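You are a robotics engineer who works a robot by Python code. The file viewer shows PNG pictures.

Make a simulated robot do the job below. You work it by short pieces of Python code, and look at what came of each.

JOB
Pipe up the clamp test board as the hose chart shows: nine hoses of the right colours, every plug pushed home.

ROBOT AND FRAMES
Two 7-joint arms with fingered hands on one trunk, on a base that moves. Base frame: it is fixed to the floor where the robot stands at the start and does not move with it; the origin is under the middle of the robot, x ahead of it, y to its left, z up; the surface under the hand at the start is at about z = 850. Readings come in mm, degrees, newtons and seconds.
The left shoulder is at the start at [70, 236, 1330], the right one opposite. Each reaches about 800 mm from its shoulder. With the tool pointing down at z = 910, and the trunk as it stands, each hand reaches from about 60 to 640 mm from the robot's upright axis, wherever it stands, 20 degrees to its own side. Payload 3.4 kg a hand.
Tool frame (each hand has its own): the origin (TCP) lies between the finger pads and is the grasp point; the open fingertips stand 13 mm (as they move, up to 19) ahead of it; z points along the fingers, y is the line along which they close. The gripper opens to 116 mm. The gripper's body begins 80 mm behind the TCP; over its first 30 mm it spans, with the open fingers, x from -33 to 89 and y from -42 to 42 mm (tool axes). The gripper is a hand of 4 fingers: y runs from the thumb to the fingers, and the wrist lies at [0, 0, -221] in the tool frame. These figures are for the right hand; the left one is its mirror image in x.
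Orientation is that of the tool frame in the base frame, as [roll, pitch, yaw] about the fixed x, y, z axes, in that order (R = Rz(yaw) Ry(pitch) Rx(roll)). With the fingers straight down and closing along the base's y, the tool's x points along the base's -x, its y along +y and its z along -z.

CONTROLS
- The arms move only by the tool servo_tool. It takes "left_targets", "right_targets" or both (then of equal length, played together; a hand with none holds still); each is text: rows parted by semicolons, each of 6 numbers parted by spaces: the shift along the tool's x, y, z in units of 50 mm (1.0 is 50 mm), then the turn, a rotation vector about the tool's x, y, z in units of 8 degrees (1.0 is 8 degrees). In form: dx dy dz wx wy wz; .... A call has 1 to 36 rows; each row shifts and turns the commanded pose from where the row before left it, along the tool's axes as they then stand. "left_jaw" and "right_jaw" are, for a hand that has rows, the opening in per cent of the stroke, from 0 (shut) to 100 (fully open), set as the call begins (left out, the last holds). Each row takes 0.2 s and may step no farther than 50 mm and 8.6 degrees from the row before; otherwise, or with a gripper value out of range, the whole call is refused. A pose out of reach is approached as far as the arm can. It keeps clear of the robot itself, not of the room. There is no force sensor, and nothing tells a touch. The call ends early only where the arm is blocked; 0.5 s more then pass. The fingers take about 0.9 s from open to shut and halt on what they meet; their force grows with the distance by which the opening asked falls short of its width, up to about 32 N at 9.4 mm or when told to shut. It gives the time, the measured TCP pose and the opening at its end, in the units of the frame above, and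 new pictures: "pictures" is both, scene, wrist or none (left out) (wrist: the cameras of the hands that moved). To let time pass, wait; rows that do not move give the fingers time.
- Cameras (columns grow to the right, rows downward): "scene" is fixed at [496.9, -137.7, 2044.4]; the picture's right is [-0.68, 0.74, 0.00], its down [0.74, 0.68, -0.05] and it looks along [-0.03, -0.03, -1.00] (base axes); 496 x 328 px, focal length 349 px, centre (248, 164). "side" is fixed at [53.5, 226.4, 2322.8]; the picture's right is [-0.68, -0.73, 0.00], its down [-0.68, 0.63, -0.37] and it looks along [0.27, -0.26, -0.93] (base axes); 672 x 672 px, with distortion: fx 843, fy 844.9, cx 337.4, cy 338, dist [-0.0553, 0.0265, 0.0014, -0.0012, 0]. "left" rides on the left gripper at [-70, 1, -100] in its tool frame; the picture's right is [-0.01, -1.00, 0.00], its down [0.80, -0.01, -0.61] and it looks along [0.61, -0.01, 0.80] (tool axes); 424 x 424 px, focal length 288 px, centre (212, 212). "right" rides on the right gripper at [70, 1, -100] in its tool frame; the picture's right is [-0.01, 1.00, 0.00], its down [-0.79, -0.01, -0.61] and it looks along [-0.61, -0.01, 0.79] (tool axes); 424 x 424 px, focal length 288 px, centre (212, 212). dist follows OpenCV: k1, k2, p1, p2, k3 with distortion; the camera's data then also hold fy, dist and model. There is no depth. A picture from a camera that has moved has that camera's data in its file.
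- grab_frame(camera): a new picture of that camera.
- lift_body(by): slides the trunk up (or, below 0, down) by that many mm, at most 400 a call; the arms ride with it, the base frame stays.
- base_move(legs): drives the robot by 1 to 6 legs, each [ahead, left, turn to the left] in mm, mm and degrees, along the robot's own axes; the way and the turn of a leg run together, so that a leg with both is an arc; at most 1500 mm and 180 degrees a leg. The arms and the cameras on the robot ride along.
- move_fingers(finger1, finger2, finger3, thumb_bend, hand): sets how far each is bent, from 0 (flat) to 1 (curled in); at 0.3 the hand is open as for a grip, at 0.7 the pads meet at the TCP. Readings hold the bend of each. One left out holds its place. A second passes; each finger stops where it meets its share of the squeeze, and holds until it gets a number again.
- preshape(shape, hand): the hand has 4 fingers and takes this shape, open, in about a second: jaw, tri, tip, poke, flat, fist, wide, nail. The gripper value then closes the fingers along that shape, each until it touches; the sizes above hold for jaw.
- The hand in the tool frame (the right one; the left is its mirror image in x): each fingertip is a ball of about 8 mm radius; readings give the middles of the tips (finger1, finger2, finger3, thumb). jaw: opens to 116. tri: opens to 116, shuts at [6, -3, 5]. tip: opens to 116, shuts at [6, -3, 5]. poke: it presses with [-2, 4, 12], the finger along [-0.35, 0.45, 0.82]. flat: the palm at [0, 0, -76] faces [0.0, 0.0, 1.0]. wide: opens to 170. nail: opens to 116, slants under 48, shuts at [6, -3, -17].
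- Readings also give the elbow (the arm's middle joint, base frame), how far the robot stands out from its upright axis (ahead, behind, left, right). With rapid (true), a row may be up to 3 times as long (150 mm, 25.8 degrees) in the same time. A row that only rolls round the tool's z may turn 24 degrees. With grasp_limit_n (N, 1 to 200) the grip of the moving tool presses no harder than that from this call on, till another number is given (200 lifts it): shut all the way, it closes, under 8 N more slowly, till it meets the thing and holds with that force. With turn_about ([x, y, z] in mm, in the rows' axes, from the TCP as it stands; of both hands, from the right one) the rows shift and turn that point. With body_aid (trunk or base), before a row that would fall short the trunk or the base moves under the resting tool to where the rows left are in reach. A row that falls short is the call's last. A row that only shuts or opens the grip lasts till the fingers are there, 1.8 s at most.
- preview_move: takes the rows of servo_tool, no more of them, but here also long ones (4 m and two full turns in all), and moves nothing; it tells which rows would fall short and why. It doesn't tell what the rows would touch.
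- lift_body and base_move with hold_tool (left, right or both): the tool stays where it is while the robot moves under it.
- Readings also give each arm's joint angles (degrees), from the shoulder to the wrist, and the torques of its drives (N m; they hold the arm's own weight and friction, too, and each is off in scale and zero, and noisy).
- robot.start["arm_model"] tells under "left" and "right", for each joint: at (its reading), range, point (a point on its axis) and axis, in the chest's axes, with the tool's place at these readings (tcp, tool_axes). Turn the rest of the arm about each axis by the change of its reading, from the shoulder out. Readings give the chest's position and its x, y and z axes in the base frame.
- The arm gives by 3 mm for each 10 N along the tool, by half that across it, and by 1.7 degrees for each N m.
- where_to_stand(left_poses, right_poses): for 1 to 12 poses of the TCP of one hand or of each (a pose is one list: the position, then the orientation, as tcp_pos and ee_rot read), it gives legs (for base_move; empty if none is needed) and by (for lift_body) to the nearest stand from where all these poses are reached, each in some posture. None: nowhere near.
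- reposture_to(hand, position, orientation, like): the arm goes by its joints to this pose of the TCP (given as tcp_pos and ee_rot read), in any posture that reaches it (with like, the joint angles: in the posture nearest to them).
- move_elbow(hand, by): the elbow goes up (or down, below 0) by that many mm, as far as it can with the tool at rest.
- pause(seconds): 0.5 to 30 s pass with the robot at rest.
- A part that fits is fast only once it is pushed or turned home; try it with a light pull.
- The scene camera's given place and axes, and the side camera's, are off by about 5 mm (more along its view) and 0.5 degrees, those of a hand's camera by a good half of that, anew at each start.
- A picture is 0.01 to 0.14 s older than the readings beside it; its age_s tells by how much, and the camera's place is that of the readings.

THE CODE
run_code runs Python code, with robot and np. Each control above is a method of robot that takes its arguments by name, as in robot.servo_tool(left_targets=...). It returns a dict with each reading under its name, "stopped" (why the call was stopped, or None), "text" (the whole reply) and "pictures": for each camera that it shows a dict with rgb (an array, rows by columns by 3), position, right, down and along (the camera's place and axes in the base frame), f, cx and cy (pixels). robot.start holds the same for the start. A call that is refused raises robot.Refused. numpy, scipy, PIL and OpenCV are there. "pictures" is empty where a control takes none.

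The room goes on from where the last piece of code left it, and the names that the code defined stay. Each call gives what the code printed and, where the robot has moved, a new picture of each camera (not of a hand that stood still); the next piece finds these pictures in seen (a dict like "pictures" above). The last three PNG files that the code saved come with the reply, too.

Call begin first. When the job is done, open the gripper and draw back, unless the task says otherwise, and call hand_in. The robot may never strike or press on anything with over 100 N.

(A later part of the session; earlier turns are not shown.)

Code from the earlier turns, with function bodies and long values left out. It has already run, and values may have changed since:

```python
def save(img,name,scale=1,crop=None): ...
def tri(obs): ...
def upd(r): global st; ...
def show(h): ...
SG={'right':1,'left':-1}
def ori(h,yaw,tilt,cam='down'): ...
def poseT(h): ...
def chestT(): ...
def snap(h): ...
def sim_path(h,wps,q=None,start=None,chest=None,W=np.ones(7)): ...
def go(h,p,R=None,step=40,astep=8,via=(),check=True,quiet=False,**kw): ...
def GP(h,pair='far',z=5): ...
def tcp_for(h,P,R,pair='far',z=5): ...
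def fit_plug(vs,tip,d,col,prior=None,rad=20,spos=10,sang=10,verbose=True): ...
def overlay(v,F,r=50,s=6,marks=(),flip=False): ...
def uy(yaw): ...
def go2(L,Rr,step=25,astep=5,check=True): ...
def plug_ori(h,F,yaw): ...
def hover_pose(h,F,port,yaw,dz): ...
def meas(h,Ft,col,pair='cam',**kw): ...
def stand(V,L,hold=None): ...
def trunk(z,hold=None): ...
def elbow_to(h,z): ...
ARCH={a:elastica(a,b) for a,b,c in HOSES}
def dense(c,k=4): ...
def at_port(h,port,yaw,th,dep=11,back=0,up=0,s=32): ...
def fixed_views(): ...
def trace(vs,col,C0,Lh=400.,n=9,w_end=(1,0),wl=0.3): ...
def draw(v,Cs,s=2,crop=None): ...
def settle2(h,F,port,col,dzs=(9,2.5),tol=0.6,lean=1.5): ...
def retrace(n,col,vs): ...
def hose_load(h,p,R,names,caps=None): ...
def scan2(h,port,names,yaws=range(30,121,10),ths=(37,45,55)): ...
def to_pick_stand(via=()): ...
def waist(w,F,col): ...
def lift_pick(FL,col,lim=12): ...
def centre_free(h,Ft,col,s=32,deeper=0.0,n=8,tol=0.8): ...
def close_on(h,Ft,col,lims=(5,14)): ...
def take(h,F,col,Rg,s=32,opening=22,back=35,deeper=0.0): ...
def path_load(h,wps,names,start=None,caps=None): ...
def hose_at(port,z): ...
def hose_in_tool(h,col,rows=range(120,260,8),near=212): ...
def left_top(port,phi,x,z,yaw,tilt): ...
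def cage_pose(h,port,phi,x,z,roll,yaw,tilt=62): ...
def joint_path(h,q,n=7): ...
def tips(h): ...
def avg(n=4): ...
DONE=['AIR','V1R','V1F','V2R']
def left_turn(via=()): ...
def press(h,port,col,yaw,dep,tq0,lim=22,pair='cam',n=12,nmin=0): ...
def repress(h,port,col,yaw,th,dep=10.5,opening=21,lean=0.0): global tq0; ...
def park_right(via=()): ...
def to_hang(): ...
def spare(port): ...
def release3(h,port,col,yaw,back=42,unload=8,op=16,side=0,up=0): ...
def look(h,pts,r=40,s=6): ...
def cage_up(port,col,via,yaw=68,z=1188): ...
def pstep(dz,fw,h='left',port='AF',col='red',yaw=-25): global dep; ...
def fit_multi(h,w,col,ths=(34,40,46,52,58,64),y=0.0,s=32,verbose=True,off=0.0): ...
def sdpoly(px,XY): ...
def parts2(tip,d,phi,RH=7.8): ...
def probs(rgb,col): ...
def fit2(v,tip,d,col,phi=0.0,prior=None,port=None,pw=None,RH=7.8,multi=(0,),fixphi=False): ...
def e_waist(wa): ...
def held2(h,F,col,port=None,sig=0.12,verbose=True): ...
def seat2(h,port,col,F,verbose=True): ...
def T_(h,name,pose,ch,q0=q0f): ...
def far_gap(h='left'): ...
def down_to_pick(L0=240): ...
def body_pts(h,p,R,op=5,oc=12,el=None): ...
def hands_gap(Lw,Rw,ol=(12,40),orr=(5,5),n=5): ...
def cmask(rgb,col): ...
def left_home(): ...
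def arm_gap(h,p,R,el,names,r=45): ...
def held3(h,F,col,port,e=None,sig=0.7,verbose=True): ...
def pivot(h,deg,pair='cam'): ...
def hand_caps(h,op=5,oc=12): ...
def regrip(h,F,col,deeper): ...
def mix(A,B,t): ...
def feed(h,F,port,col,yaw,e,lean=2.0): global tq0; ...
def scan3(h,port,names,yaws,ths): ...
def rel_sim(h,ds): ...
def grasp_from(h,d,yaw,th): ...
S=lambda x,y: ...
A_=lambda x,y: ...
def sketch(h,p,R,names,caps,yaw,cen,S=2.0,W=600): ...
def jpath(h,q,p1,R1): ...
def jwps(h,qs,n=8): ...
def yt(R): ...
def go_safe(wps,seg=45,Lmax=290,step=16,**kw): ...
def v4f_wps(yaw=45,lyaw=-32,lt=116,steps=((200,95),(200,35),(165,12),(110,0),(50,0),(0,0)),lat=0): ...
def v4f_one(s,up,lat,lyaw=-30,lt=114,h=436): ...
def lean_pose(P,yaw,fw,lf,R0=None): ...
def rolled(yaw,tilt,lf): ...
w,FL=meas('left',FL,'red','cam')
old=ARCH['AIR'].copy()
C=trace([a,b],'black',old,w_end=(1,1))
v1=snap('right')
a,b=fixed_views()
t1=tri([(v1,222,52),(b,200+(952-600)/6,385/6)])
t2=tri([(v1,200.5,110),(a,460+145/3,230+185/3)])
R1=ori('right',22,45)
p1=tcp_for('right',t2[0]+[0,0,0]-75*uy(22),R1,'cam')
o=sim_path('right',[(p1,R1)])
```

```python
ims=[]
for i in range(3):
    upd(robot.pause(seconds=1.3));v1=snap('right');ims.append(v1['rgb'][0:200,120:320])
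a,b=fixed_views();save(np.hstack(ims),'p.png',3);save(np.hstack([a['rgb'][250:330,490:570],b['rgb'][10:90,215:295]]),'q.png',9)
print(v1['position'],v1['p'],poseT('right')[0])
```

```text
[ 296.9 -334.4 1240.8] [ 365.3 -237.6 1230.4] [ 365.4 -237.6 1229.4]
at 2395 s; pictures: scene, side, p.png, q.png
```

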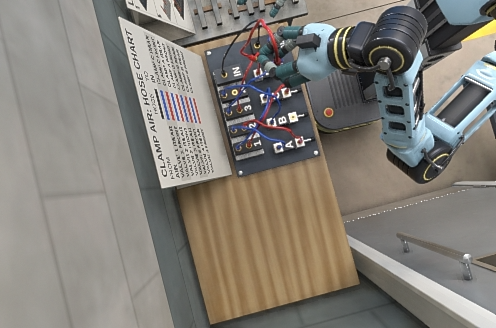

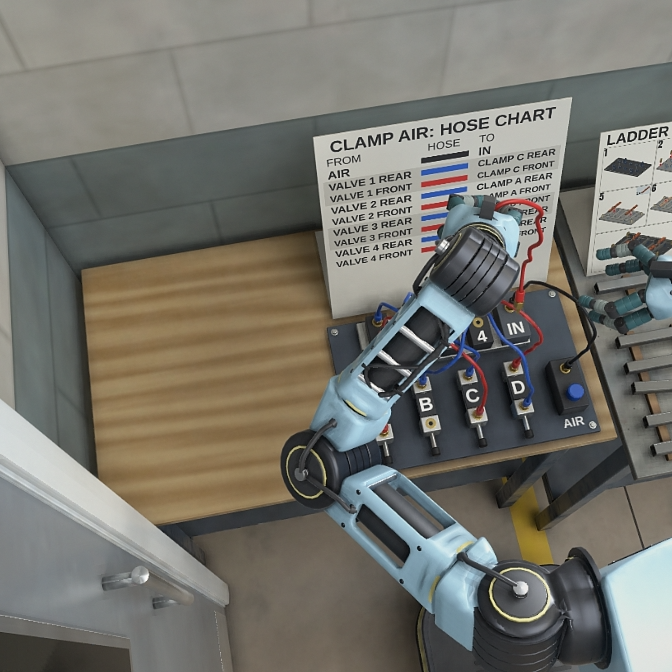

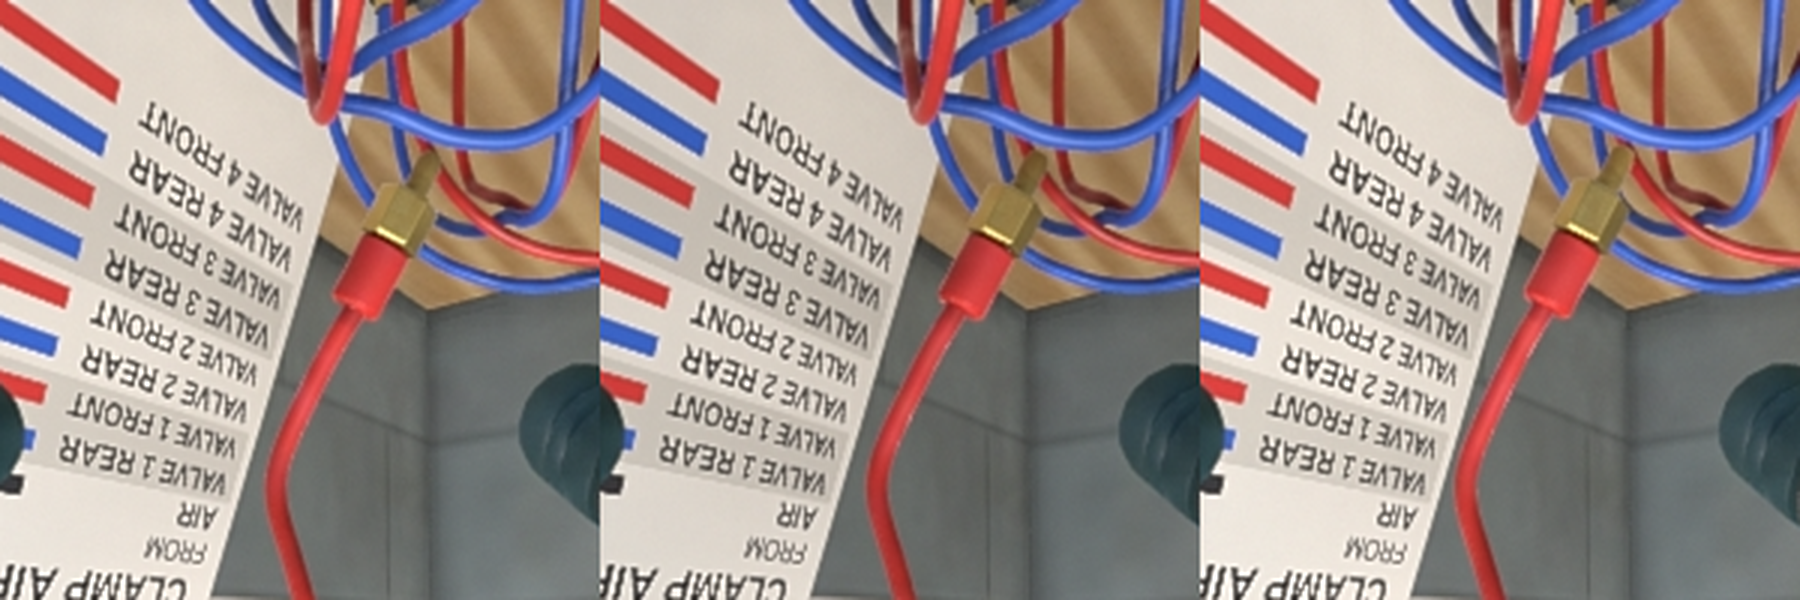

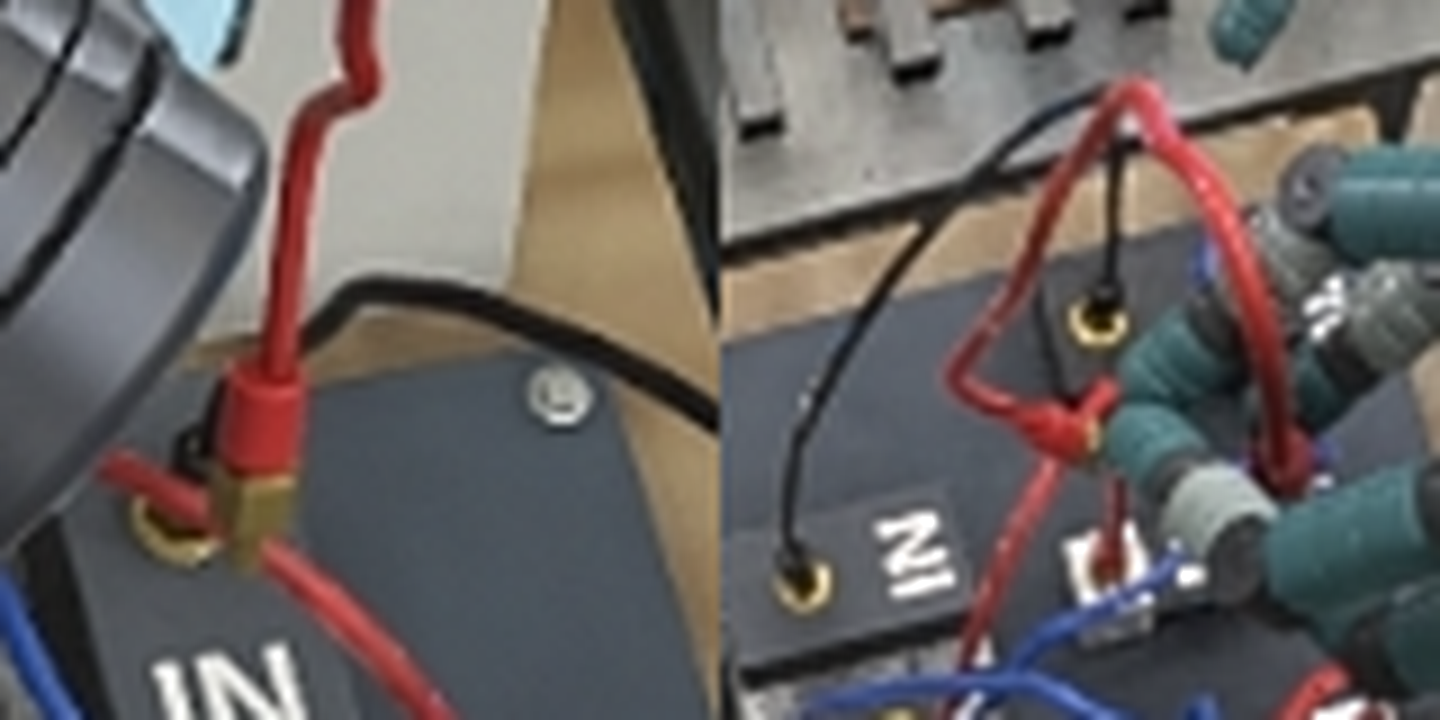

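```python
t1=tri([(v1,261.5,49.5),(a,517.2,313.3)]);t2=tri([(v1,237,102.5),(a,520,292)]);print(t1,t2);d=t1[0]-t2[0];print(d,np.linalg.norm(d));d/=np.linalg.norm(d)
F=fit_plug([v1,a],t1[0],d,'red',rad=4,spos=3,sang=5);print(F['tip'],np.round(F['d'],2).tolist(),F['sc'])
for yaw in (10,25,40,55,70):
    Rg=grasp_from('right',F['d'],yaw,48);pg=F['tip']-32*F['d']-Rg@GP('right','cam',4.5)
    o=sim_path('right',[(pg,Rg)]);print(yaw,np.round(Rg[:,2],2).tolist(),np.round(o[-1][0]),np.round(o[-1][1]),round(o[-1][2]),hands_gap([poseT('left')],[(pg,Rg)],orr=(20,20),n=1),round(hose_load('right',pg,Rg,DONE,hand_caps('right',20,20))[1]))
```

```text
(array([ 387.4, -142. , 1120.2]), [0.2, 0.2]) (array([ 407.1, -144.5, 1155.4]), [0.4, 0.4])
[-19.8   2.5 -35.2] 40.45026056432893
[ 386.6 -141.1 1119.2] [-0.54, 0.05, -0.84] [1.02, 0.86]
10 [0.26, 0.17, -0.95] [  68.    3.  -69.   69. -125.   83.  142.] [ 186. -426. 1330.] 0 [56] 41
25 [0.21, 0.36, -0.91] [  67.    9.  -68.   72. -116.   74.  128.] [ 183. -455. 1325.] 0 [95] 38
40 [0.13, 0.52, -0.84] [  66.   12.  -67.   70. -104.   68.  109.] [ 180. -471. 1321.] 0 [132] 36
55 [0.01, 0.65, -0.76] [ 65.  12. -66.  63. -90.  67.  86.] [ 179. -471. 1318.] 0 [165] 33
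70 [-0.14, 0.74, -0.66] [ 66.   8. -64.  49. -77.  72.  61.] [ 182. -450. 1321.] 0 [179] 31
at 2395 s; pictures: none, as the robot has not moved
```

```python
vl=snap('left');v1=snap('right');a,b=fixed_views();Pl=vl['p']+vl['R']@(FL['tip']-42*FL['d']);Pa=F['tip']-42*F['d'];print(Pl,Pa)
C0=np.array([Pl,Pl+[0,-10,40],[395,-95,1470],[410,-150,1440],[425,-175,1360],[430,-172,1270],[432,-158,1200],Pa])
C=trace([vl,v1,a,b],'red',C0,w_end=(1,1),n=11);print(np.round(C[::2]).tolist())
save(np.hstack([draw(v1,[C],2),draw(vl,[C],2)]),'p.png');save(np.hstack([draw(a,[C],5,(440,180,580,330))[:700],draw(b,[C],8,(215,0,305,90))[:700]]),'q.png')
def hose_gap(h,p,R,C,caps):
    X=(dense(C,3)-p)@R;m=(99,0)
    for i,(a_,b_,r) in enumerate(caps):
        t=np.clip((X-a_)@(b_-a_)/((b_-a_)@(b_-a_)),0,1);m=min(m,(round((np.linalg.norm(X-a_-t[:,None]*(b_-a_),axis=1)-r-3).min()),i))
    return m
for th in (48,52,56,60):
    print(th,[(yaw,hose_gap('right',F['tip']-32*F['d']-(Rg:=grasp_from('right',F['d'],yaw,th))@GP('right','cam',4.5),Rg,C[12:],hand_caps('right',20,20))) for yaw in (10,20,30,40,50,60)])
```

```text
[ 388.6  -36.2 1417. ] [ 409.2 -143.2 1154.5]
[[389.0, -36.0, 1417.0], [388.0, -41.0, 1441.0], [390.0, -50.0, 1459.0], [398.0, -54.0, 1457.0], [409.0, -55.0, 1441.0], [421.0, -57.0, 1421.0], [431.0, -61.0, 1402.0], [436.0, -72.0, 1386.0], [434.0, -88.0, 1375.0], [423.0, -108.0, 1368.0], [411.0, -126.0, 1358.0], [407.0, -136.0, 1341.0], [409.0, -140.0, 1320.0], [412.0, -139.0, 1300.0], [416.0, -138.0, 1280.0], [420.0, -141.0, 1258.0], [424.0, -145.0, 1236.0], [428.0, -148.0, 1215.0], [428.0, -148.0, 1194.0], [421.0, -146.0, 1174.0], [409.0, -143.0, 1155.0]]
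48 [(10, (-9, 13)), (20, (-7, 13)), (30, (-3, 13)), (40, (1, 8)), (50, (3, 8)), (60, (5, 8))]
52 [(10, (-2, 13)), (20, (0, 13)), (30, (4, 13)), (40, (7, 8)), (50, (8, 8)), (60, (10, 8))]
56 [(10, (2, 19)), (20, (7, 13)), (30, (11, 0)), (40, (11, 0)), (50, (11, 0)), (60, (11, 0))]
60 [(10, (3, 19)), (20, (11, 0)), (30, (11, 0)), (40, (11, 0)), (50, (11, 0)), (60, (11, 0))]
at 2395 s; pictures: p.png, q.png
```

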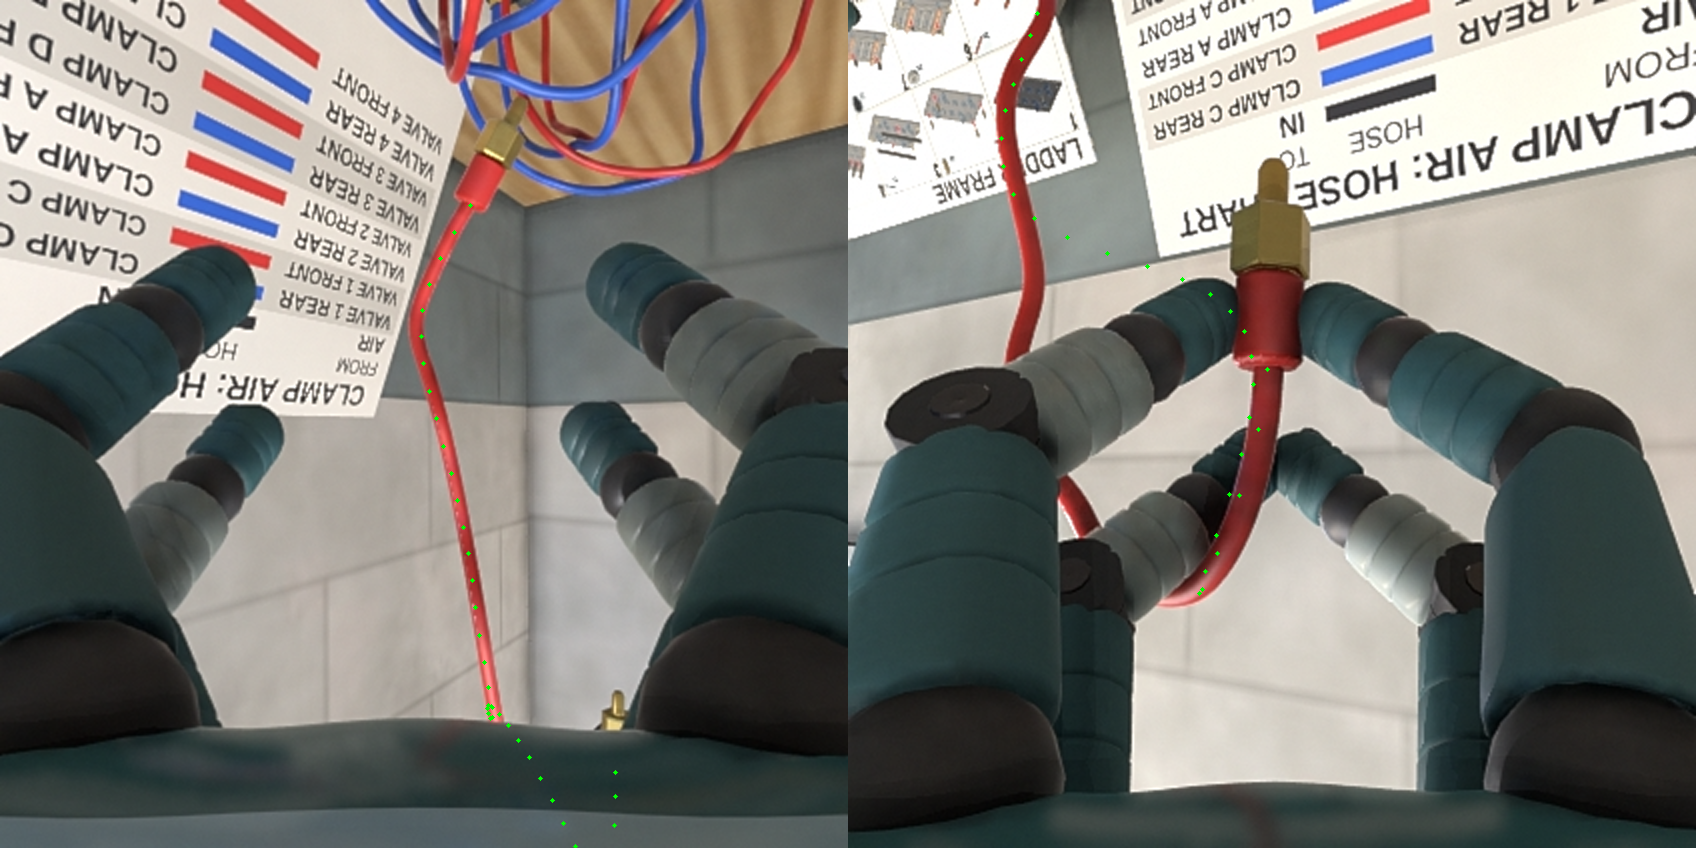

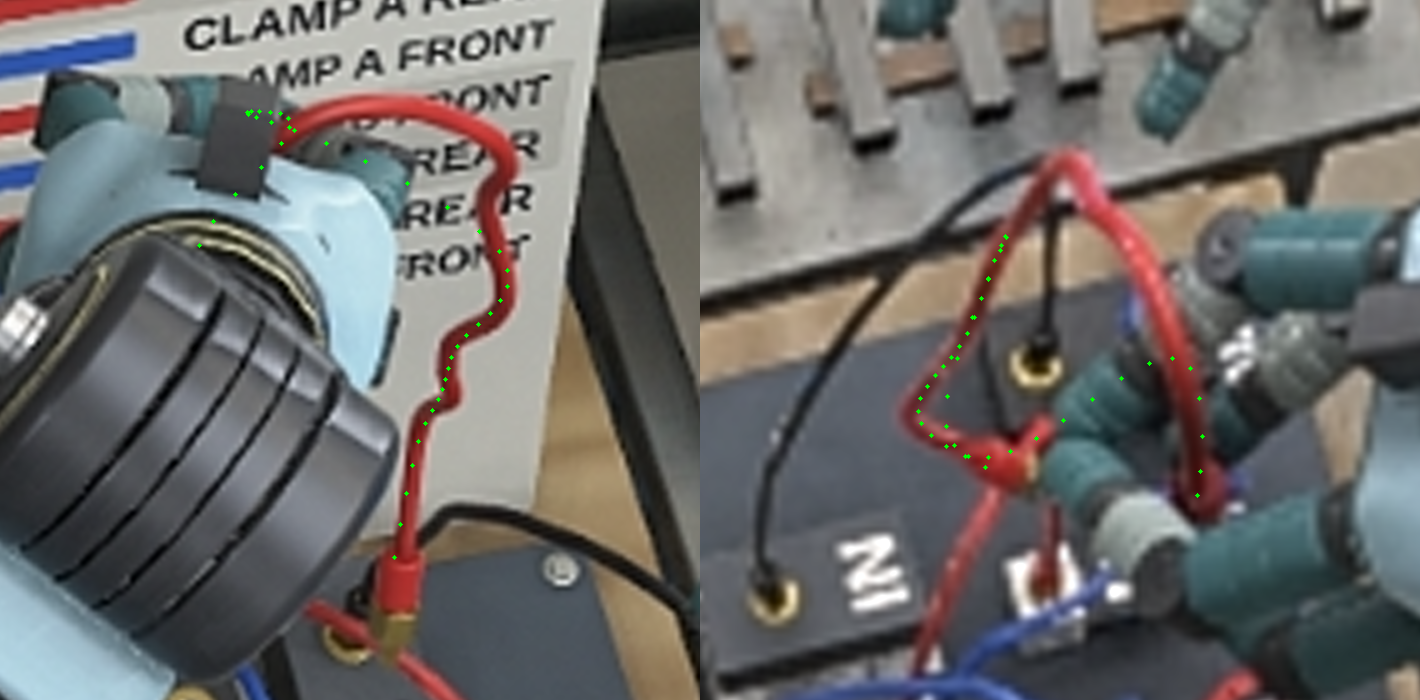

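```python
Rg=grasp_from('right',F['d'],45,53);d=F['d'];c=Rg[:,0]*SG['right'];c=c-d*(c@d);c/=np.linalg.norm(c);pg=F['tip']-32*d-Rg@GP('right','cam',4.5)
go('right',pg+65*c,Rg,step=14,astep=4,right_jaw=30);upd(robot.pause(seconds=3));v2=snap('right');a,b=fixed_views()
F=fit_plug([v2,a],F['tip'],F['d'],'red',rad=6,spos=4,sang=4);print(F['tip'],np.round(F['d'],2).tolist(),F['sc']);save(np.hstack([overlay(v,F,45,5) for v in (v2,a)]),'q.png');assert F['sc'][0]>0.8
FR,ims=take('right',F,'red',grasp_from('right',F['d'],45,53),opening=23,deeper=0.0);show('right')
save(np.hstack(ims),'p.png')
```

```text
[ 387.7 -138.6 1118.1] [-0.54, 0.07, -0.84] [1.07, 0.9]
  along 0.2 toward cam 0.3 y -0.2  swing 0.5 [1.02]
  grip 5 [0.68, 0.71, 0.71, 0.66] [[19.2, 10.6, 4.7], [-19.0, 6.3, 4.0], [-18.8, -6.3, 3.7], [19.0, -14.2, 4.4]]
  in hand: s 31.8  beyond pads -0.2  y -1.4  th 52.4  side lean 0.2  width 6.4 sc [0.98]
     hex 29
     waist 11.8
  grip 14 [0.68, 0.71, 0.71, 0.66] [[19.2, 10.6, 4.7], [-18.7, 5.8, 3.6], [-18.8, -5.1, 4.1], [19.0, -12.9, 4.4]]
  in hand: s 31.5  beyond pads -0.7  y -1.7  th 52.5  side lean -0.5  width 6.5 sc [0.98]
     hex 26
     waist 10.8
right T [ 416.8 -136.6 1157.5] x [-0.8, -0.38, -0.47] z [0.16, 0.62, -0.77] w 6.5 q [62.1, 17.1, -66.1, 76.9, -102.3, 61.1, 104.9] elb [ 169.2 -495.6 1305.6]
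at 2407 s; pictures: scene, right, side, q.png, p.png
```

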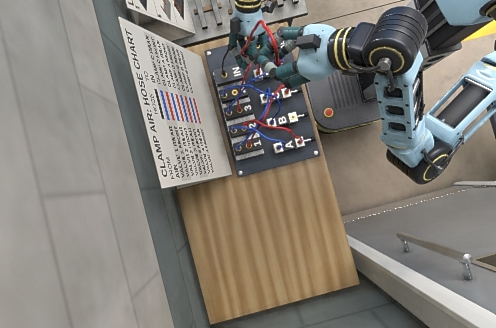

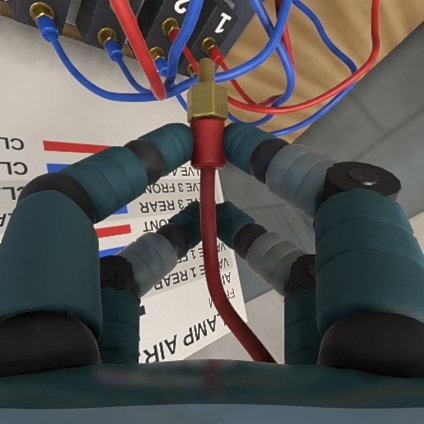

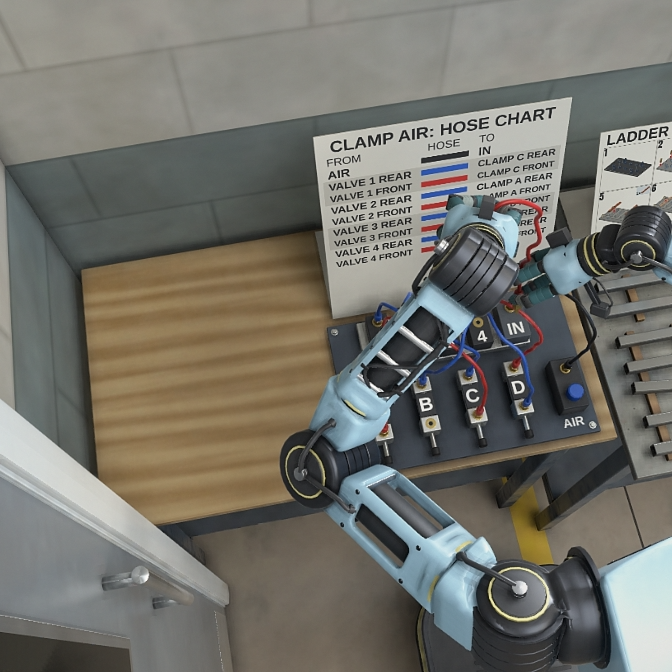

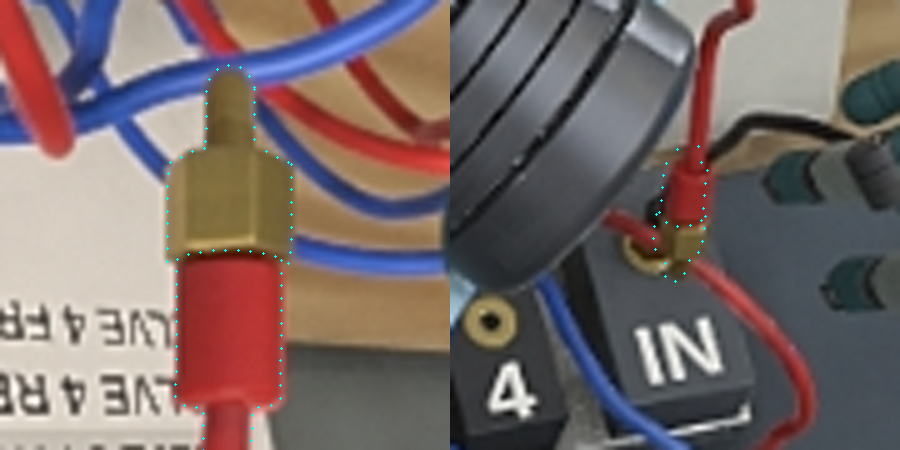

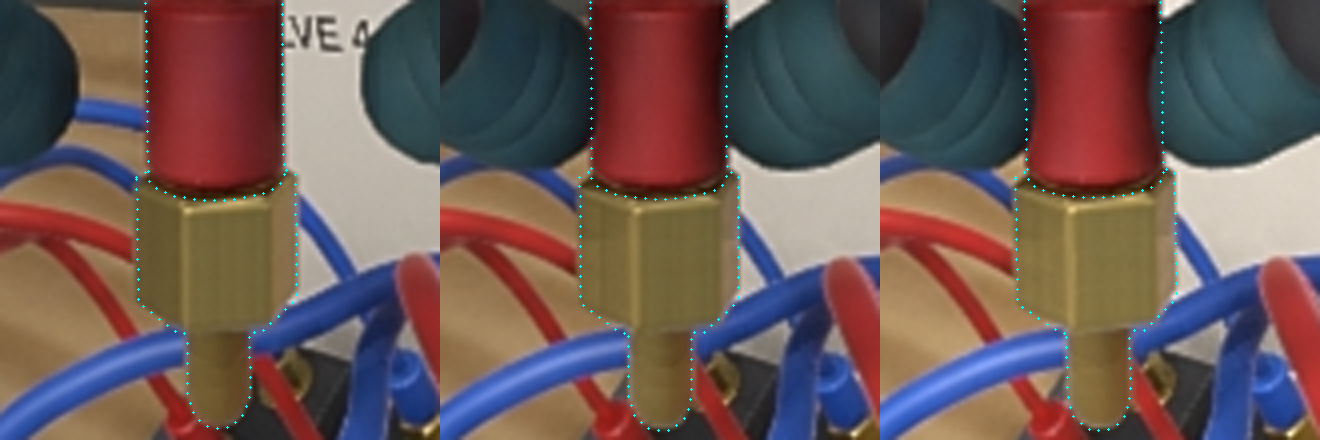

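```python
def rp(back,right,dz,yaw=45):
    p,R=hover_pose('right',FR,'V4F',yaw,dz);return p-back*uy(yaw)-right*uy(yaw+90),R
caps=hand_caps('right',5,12)
for dz in (170,145,120,95,70,45,25,14):
    best=[]
    for yaw in (41,45,49):
      for back in (0,10,20,30,45):
        for right in (-6,0,6,12,18,24):
            p,R=rp(back,right,dz,yaw);g=[hose_load('right',p,R,[n],caps)[1] for n in ('AIR','V3F','V4R')];best.append((min(g[0]+4,g[1],g[2]-3),yaw,back,right,np.round(g).astype(int).tolist()))
    best.sort(key=lambda x:-x[0]);print(dz,[b_[1:] for b_ in best[:5]])
```

```text
170 [(49, 45, 24, [26, 31, 66]), (45, 45, 24, [27, 28, 64]), (41, 0, 24, [24, 30, 44]), (45, 0, 18, [23, 27, 40]), (41, 10, 24, [23, 27, 46])]
145 [(41, 45, 24, [8, 9, 55]), (45, 45, 24, [4, 12, 56]), (45, 45, 18, [5, 8, 53]), (49, 45, 24, [4, 16, 57]), (49, 45, 18, [3, 11, 54])]
120 [(41, 20, -6, [23, 6, 14]), (45, 20, -6, [15, 3, 14]), (41, 30, 0, [14, 2, 21]), (41, 30, -6, [18, 1, 17]), (45, 30, -6, [12, 1, 17])]
95 [(45, 0, 24, [4, 3, 11]), (45, 10, 24, [-2, 2, 18]), (49, 0, 18, [3, 2, 8]), (49, 0, 24, [-3, 7, 10]), (49, 10, 18, [-1, 0, 13])]
70 [(41, 45, -6, [6, -3, 28]), (45, 45, -6, [-2, -3, 28]), (41, 45, 0, [1, -4, 28]), (49, 45, -6, [-10, -5, 29]), (45, 45, 0, [-7, -6, 28])]
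45 [(41, 0, 18, [-13, -6, -6]), (41, 10, 18, [-14, -10, -1]), (45, 0, 12, [-15, -7, -7]), (41, 0, 12, [-7, -12, -8]), (41, 20, 18, [-16, -11, 9])]
25 [(45, 0, 6, [-15, -10, -7]), (41, 0, 12, [-11, -11, -5]), (41, 10, 12, [-12, -12, 1]), (45, 10, 6, [-16, -10, 1]), (41, 0, 18, [-17, -5, -6])]
14 [(41, 0, 12, [-12, -12, -5]), (41, 10, 12, [-13, -12, 2]), (45, 0, 6, [-17, -11, -5]), (45, 10, 6, [-18, -11, 3]), (41, 20, 12, [-14, -14, 12])]
at 2407 s; pictures: none, as the robot has not moved
```

```python
def lp(P,yaw):
    R=plug_ori('left',FL,yaw);return tcp_for('left',P,R,'cam',4),R
def chk():
    global FL,FR
    w,FL=meas('left',FL,'red','cam');wl=waist(w,FL,'red');w2,FR=meas('right',FR,'red','cam');print('  waists L',wl,'R',waist(w2,FR,'red'));return w,w2
YW=43
stand(-122,-165,'both');show('left');show('right')
A=poseT('right');S2=rp(15,12,222,YW);S1=mix(A,S2,0.5)
Lw=[lp([375,-8,1320],-22),lp([338,8,1240],-18)];Rw=[S1,S2]
print(hands_gap(Lw,Rw,ol=(5,12),orr=(5,12)),path_load('right',Rw,DONE))
for h,W in (('left',Lw),('right',Rw)):
    o=sim_path(h,W);print([(np.round(q).astype(int).tolist(),np.round(e).astype(int).tolist()) for q,e,_ in o][::4],np.round(o[-1][0]),np.round(o[-1][1]))
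go2(Lw[:1],Rw[:1],step=8,astep=2.5);chk();a,b=fixed_views();save(a['rgb'],'p.png',3,crop=(360,150,672,450))
```

```text
stand [-121.5 -167.  1421.7]
left T [ 399.   -38.8 1423.7] x [0.64, -0.3, 0.71] z [0.64, -0.31, -0.7] w 5.9 q [65.4, 34.6, -28.9, 118.3, 58.7, -103.4, -59.6] elb [ 172.2  210.8 1345.4]
right T [ 418.8 -137.8 1158.5] x [-0.8, -0.38, -0.47] z [0.16, 0.62, -0.77] w 6.4 q [60.0, 24.1, -65.0, 84.3, -101.3, 61.7, 105.0] elb [ 169.7 -492.9 1302. ]
[137, 130] ['F 0.0  cap0 z0 | gap 43 chart 182', 'F 0.0  cap0 z0 | gap 58 chart 168']
[([62, 36, -28, 120, 58, -102, -60], [165, 216, 1338]), ([49, 43, -26, 128, 54, -95, -58], [125, 244, 1305]), ([33, 51, -24, 137, 48, -86, -54], [72, 271, 1283])] [ 24.  55. -23. 140.  43. -81. -51.] [  43.  284. 1279.]
[([60, 25, -66, 85, -104, 60, 105], [171, -497, 1303]), ([60, 27, -68, 92, -120, 51, 109], [167, -507, 1303])] [  59.   28.  -70.   94. -135.   46.  113.] [ 162. -510. 1298.]
  in hand: s 31.8  beyond pads -1.6  y 0.0  th 44.9  side lean -1.3  width 5.9 sc [1.09]
     hex -22
  in hand: s 31.0  beyond pads -1.8  y -1.3  th 50.8  side lean 0.4  width 6.4 sc [1.03]
     hex 24
  waists L 11.3 R 10.8
at 2411 s; pictures: scene, right, left, side, p.png
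```

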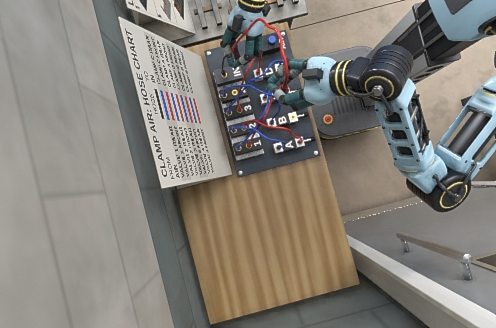

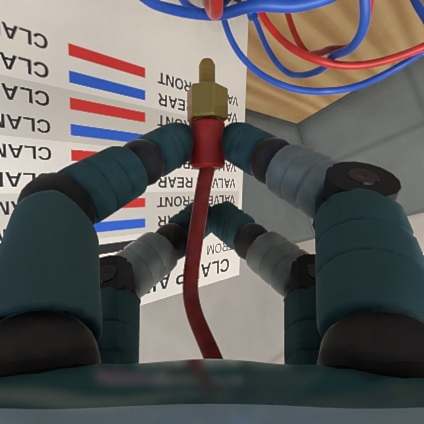

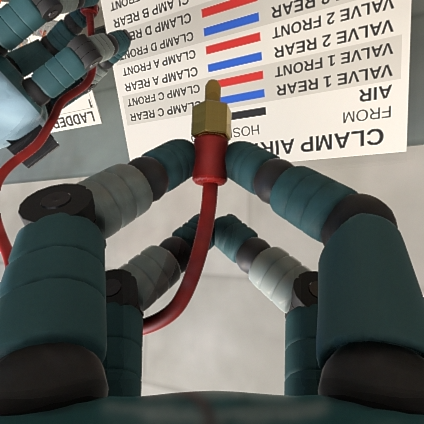

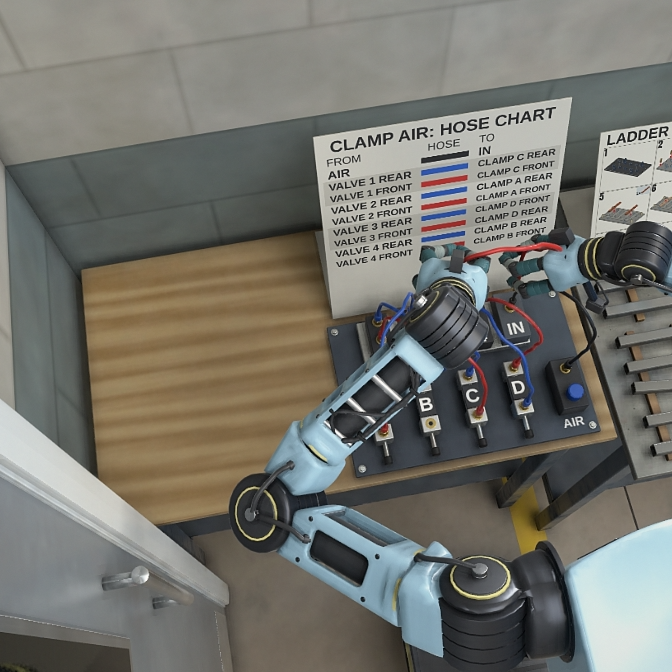

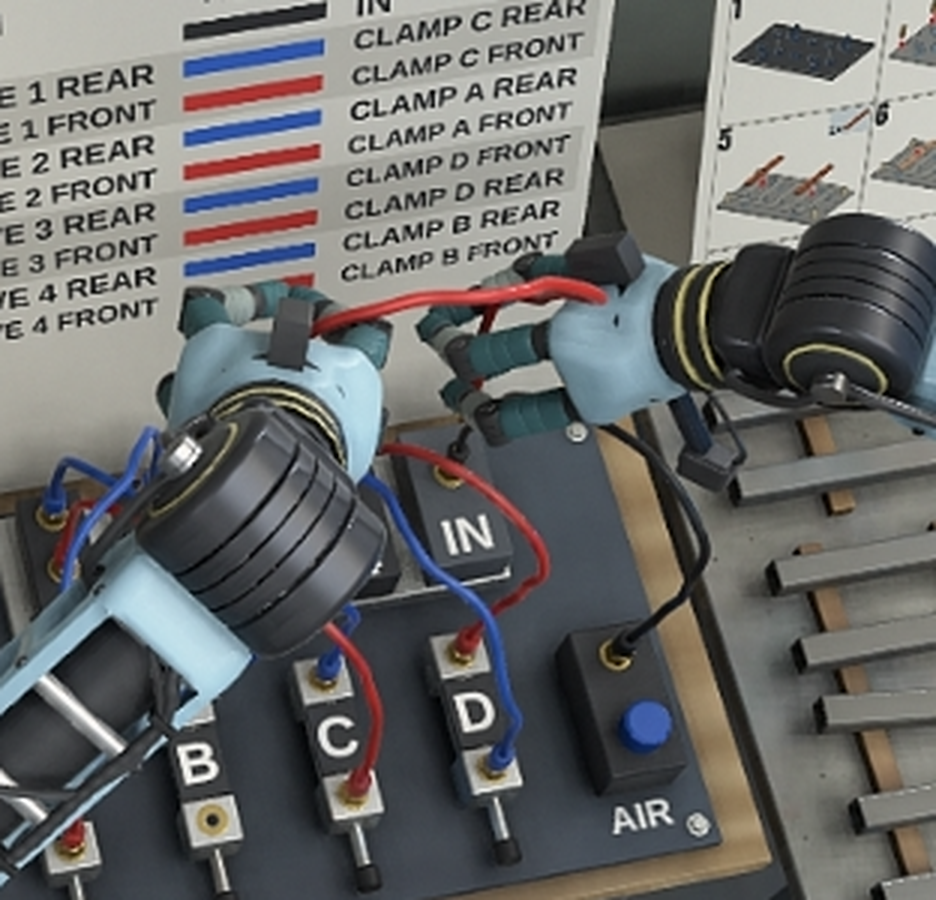

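```python
Lw[1]=lp([355,28,1245],-20);Rw[1]=rp(15,12,222,YW)
go2(Lw[1:],Rw[1:],step=8,astep=2.5);show('left');show('right');chk();a,b=fixed_views();save(a['rgb'],'p.png',3,crop=(360,150,672,450))
```

```text
left T [ 364.6   23.6 1262.8] x [0.67, -0.23, 0.71] z [0.66, -0.26, -0.71] w 5.9 q [27.4, 61.6, -23.8, 136.6, 50.8, -74.7, -53.9] elb [  38.3  301.8 1308.2]
right T [ 466.5 -139.1 1182.1] x [-0.46, -0.44, -0.77] z [0.57, 0.52, -0.63] w 6.4 q [59.2, 26.9, -69.5, 94.6, -135.1, 48.8, 112.7] elb [ 163.3 -504.5 1298.4]
  in hand: s 31.9  beyond pads -1.5  y 0.1  th 43.8  side lean -1.3  width 5.9 sc [1.06]
     hex -21
  in hand: s 31.2  beyond pads -1.5  y -1.2  th 50.4  side lean 0.5  width 6.4 sc [0.96]
     hex 23
  waists L 11.3 R 10.5
at 2415 s; pictures: scene, right, left, side, p.png
```

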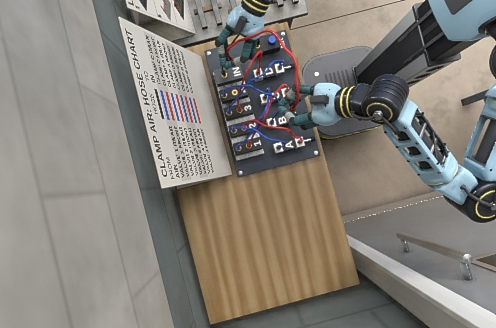

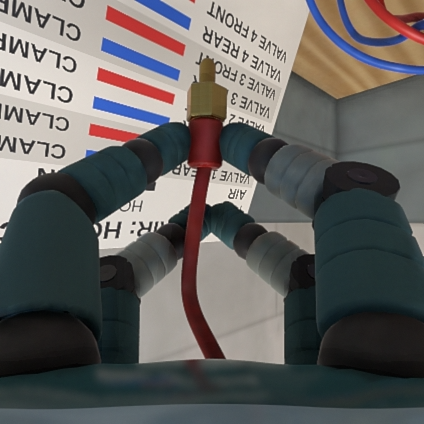

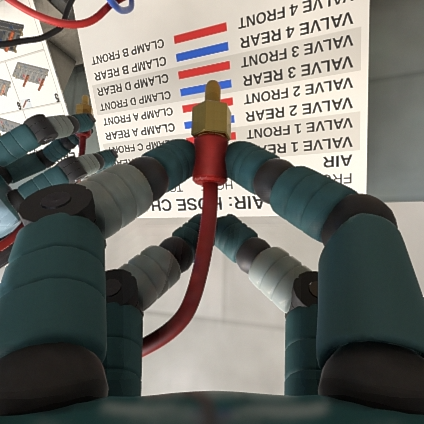

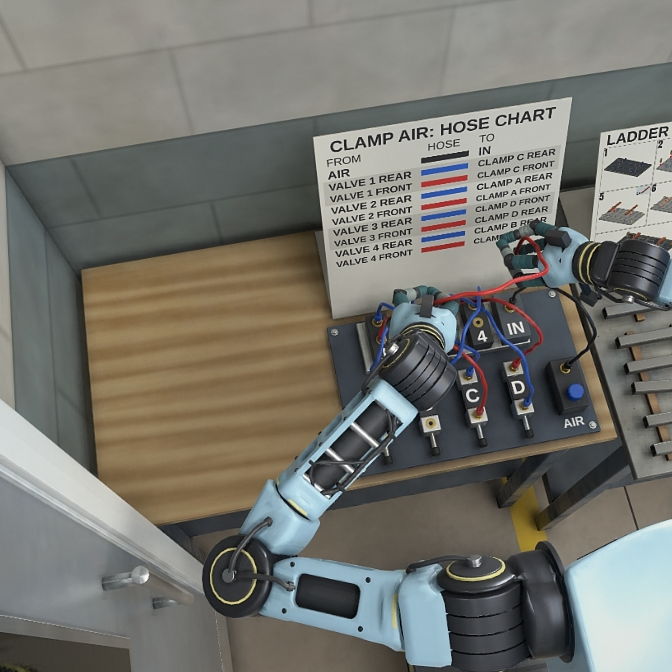

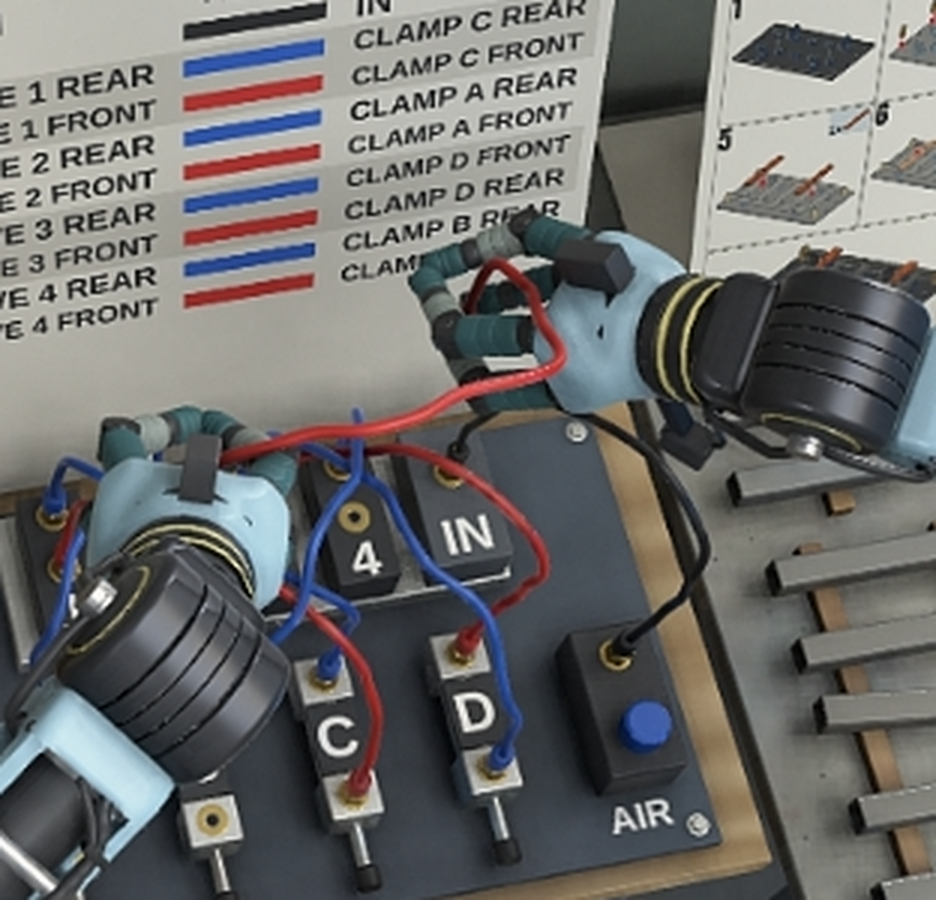

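```python
elbow_to('left',1262);elbow_to('right',1235);trunk(chestT()[0][2]-70);show('left');show('right');print(chestT()[0])
Rw=[rp(20,8,120,YW),rp(18,14,95,YW),rp(20,10,70,YW)]
Lw=[lp([350,18,1160],-20),lp([343,10,1145],-20),lp([338,4,1130],-20)]
print(hands_gap(Lw,Rw,ol=(5,12),orr=(5,12)),path_load('right',Rw,DONE),path_load('left',Lw,DONE))
go2(Lw[:2],Rw[:2],step=7,astep=2.5);w,w2=chk();show('right');a,b=fixed_views();save(a['rgb'],'p.png',4,crop=(380,220,672,450));save(b['rgb'],'q.png',7,crop=(205,0,325,130))
```

```text
left T [ 366.    22.9 1192. ] x [0.67, -0.22, 0.71] z [0.66, -0.26, -0.7] w 5.9 q [20.2, 49.4, -14.2, 136.5, 46.2, -83.6, -61.6] elb [  39.6  269.7 1191.3]
right T [ 466.9 -140.1 1113.4] x [-0.46, -0.44, -0.77] z [0.57, 0.52, -0.63] w 5.9 q [42.5, 17.3, -47.9, 94.5, -143.2, 59.7, 97.4] elb [ 135.6 -467.  1168.5]
[-122.4 -165.1 1352.3]
[138, 139, 140] ['F 0.2 V3F cap1 z1094 | gap -12 chart 136', 'F 0.2 V3F cap2 z1085 | gap -12 chart 121', 'F 0.2 V3F cap15 z1077 | gap -14 chart 116'] ['F 0.0  cap0 z0 | gap 69 chart 261', 'F 0.0  cap0 z0 | gap 59 chart 262', 'F 0.0  cap0 z0 | gap 50 chart 261']
  in hand: s 31.8  beyond pads -1.6  y 0.0  th 43.2  side lean -1.3  width 5.9 sc [1.03]
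     hex -19
  in hand: s 32.0  beyond pads -0.7  y -1.8  th 49.9  side lean 0.4  width 5.9 sc [1.05]
     hex 21
  waists L 11.5 R 10.6
right T [ 467.  -143.5 1053.3] x [-0.46, -0.44, -0.77] z [0.56, 0.52, -0.64] w 5.9 q [38.2, 17.2, -49.5, 89.2, -144.4, 52.3, 94.4] elb [ 121.5 -468.1 1156.2]
at 2427 s; pictures: scene, right, left, side, p.png, q.png
```

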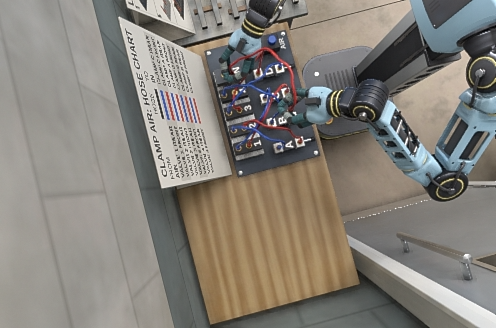

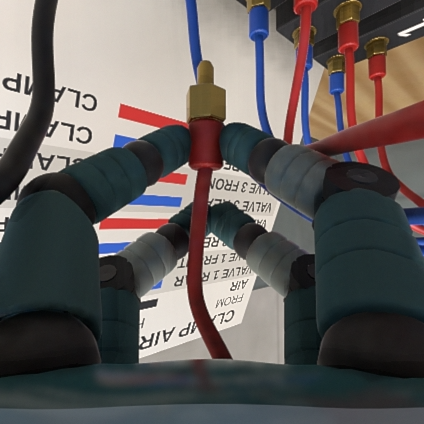

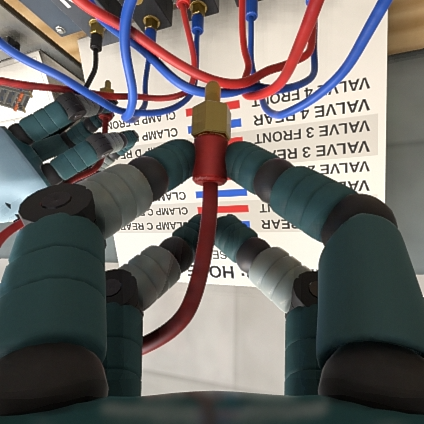

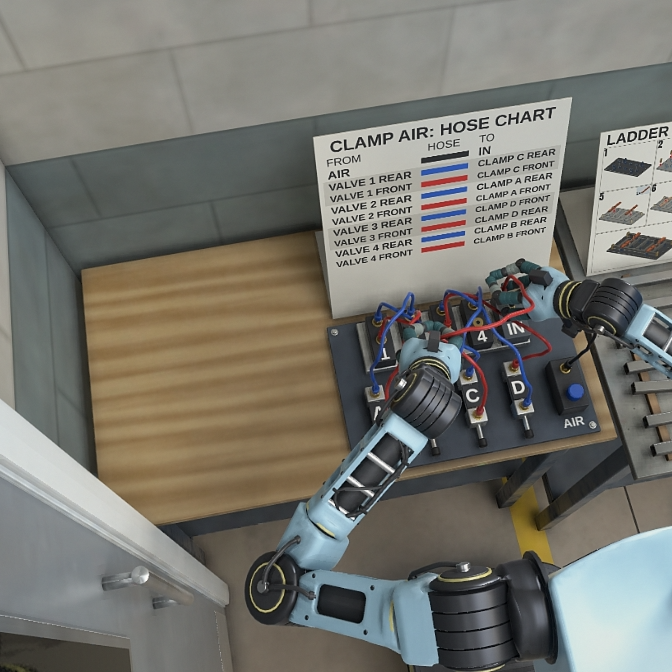

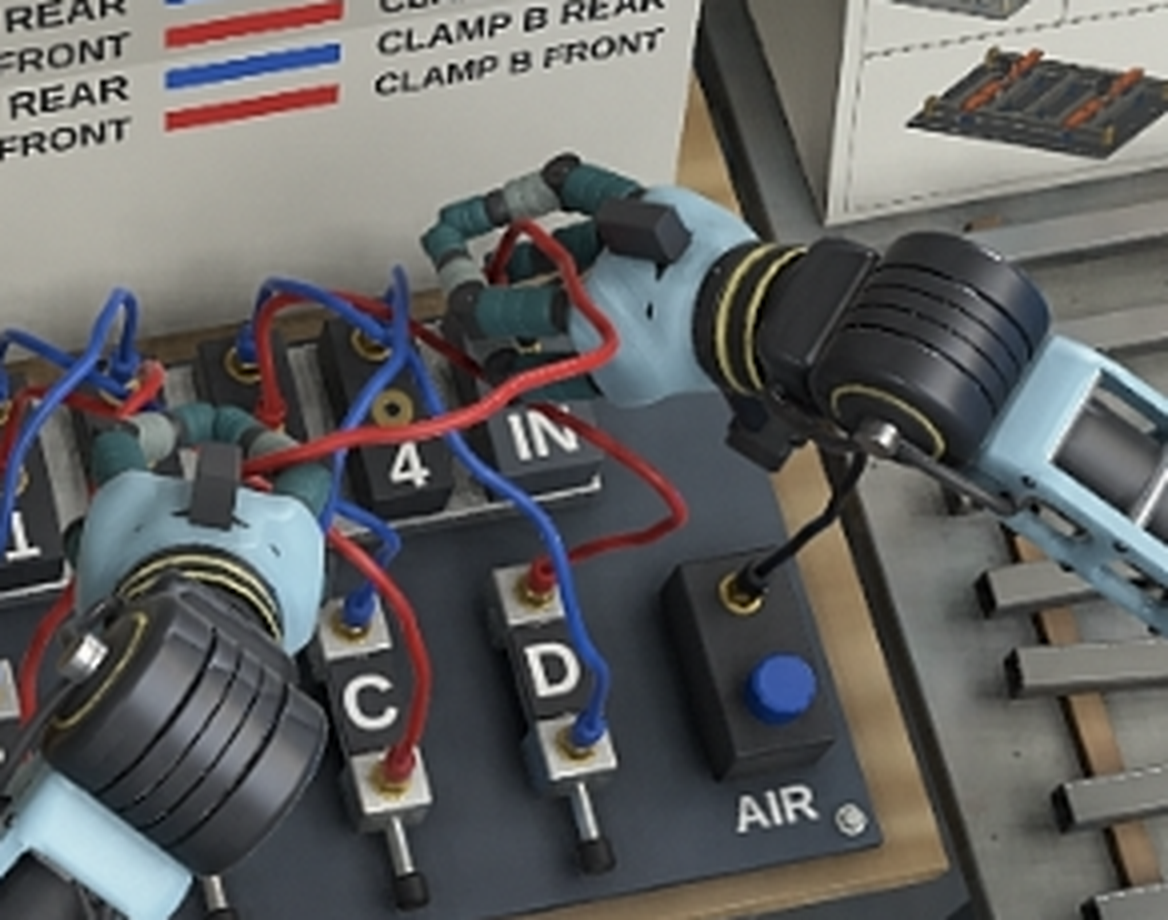

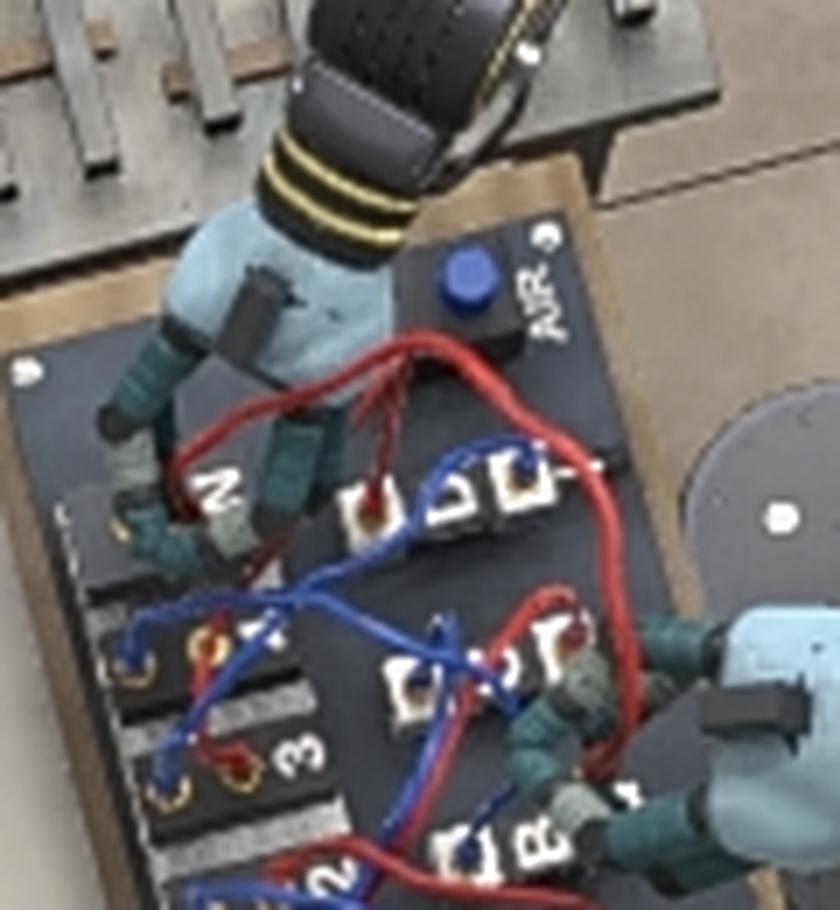

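```python
go2([lp([352,18,1175],-20)],[rp(18,14,155,YW)],step=8);upd(robot.pause(seconds=1));w,w2=chk();a,b=fixed_views()
old=ARCH['V3F'].copy();C=trace([w2,w,a,b],'red',old,w_end=(1,1));print(np.round(C[4:30:2]).tolist());print(np.round(old[4:30:2]).tolist())
save(np.hstack([draw(w2,[C,ARCH['AIR']],2),draw(w,[C,ARCH['AIR']],2)]),'p.png');save(np.hstack([draw(a,[C],5,(420,250,600,400))[:750],draw(b,[C],7,(205,10,325,120))[:750]]),'q.png')
```

```text
in hand: s 31.9  beyond pads -1.5  y 0.1  th 43.3  side lean -1.2  width 5.9 sc [1.07]
     hex -22
  in hand: s 32.0  beyond pads -0.6  y -1.8  th 49.6  side lean 0.6  width 5.9 sc [0.94]
     hex 24
  waists L 11.5 R 10.5
[[464.0, -69.0, 979.0], [464.0, -72.0, 998.0], [463.0, -77.0, 1017.0], [459.0, -87.0, 1035.0], [451.0, -99.0, 1051.0], [442.0, -113.0, 1065.0], [432.0, -124.0, 1078.0], [422.0, -134.0, 1087.0], [411.0, -146.0, 1091.0], [396.0, -161.0, 1089.0], [383.0, -176.0, 1079.0], [374.0, -188.0, 1065.0], [370.0, -195.0, 1046.0]]
[[464.0, -72.0, 976.0], [464.0, -74.0, 994.0], [463.0, -77.0, 1012.0], [459.0, -83.0, 1031.0], [452.0, -94.0, 1049.0], [444.0, -106.0, 1065.0], [436.0, -116.0, 1079.0], [428.0, -125.0, 1090.0], [418.0, -135.0, 1095.0], [405.0, -150.0, 1093.0], [390.0, -167.0, 1084.0], [378.0, -180.0, 1069.0], [370.0, -189.0, 1050.0]]
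at 2431 s; pictures: scene, right, left, side, p.png, q.png
```

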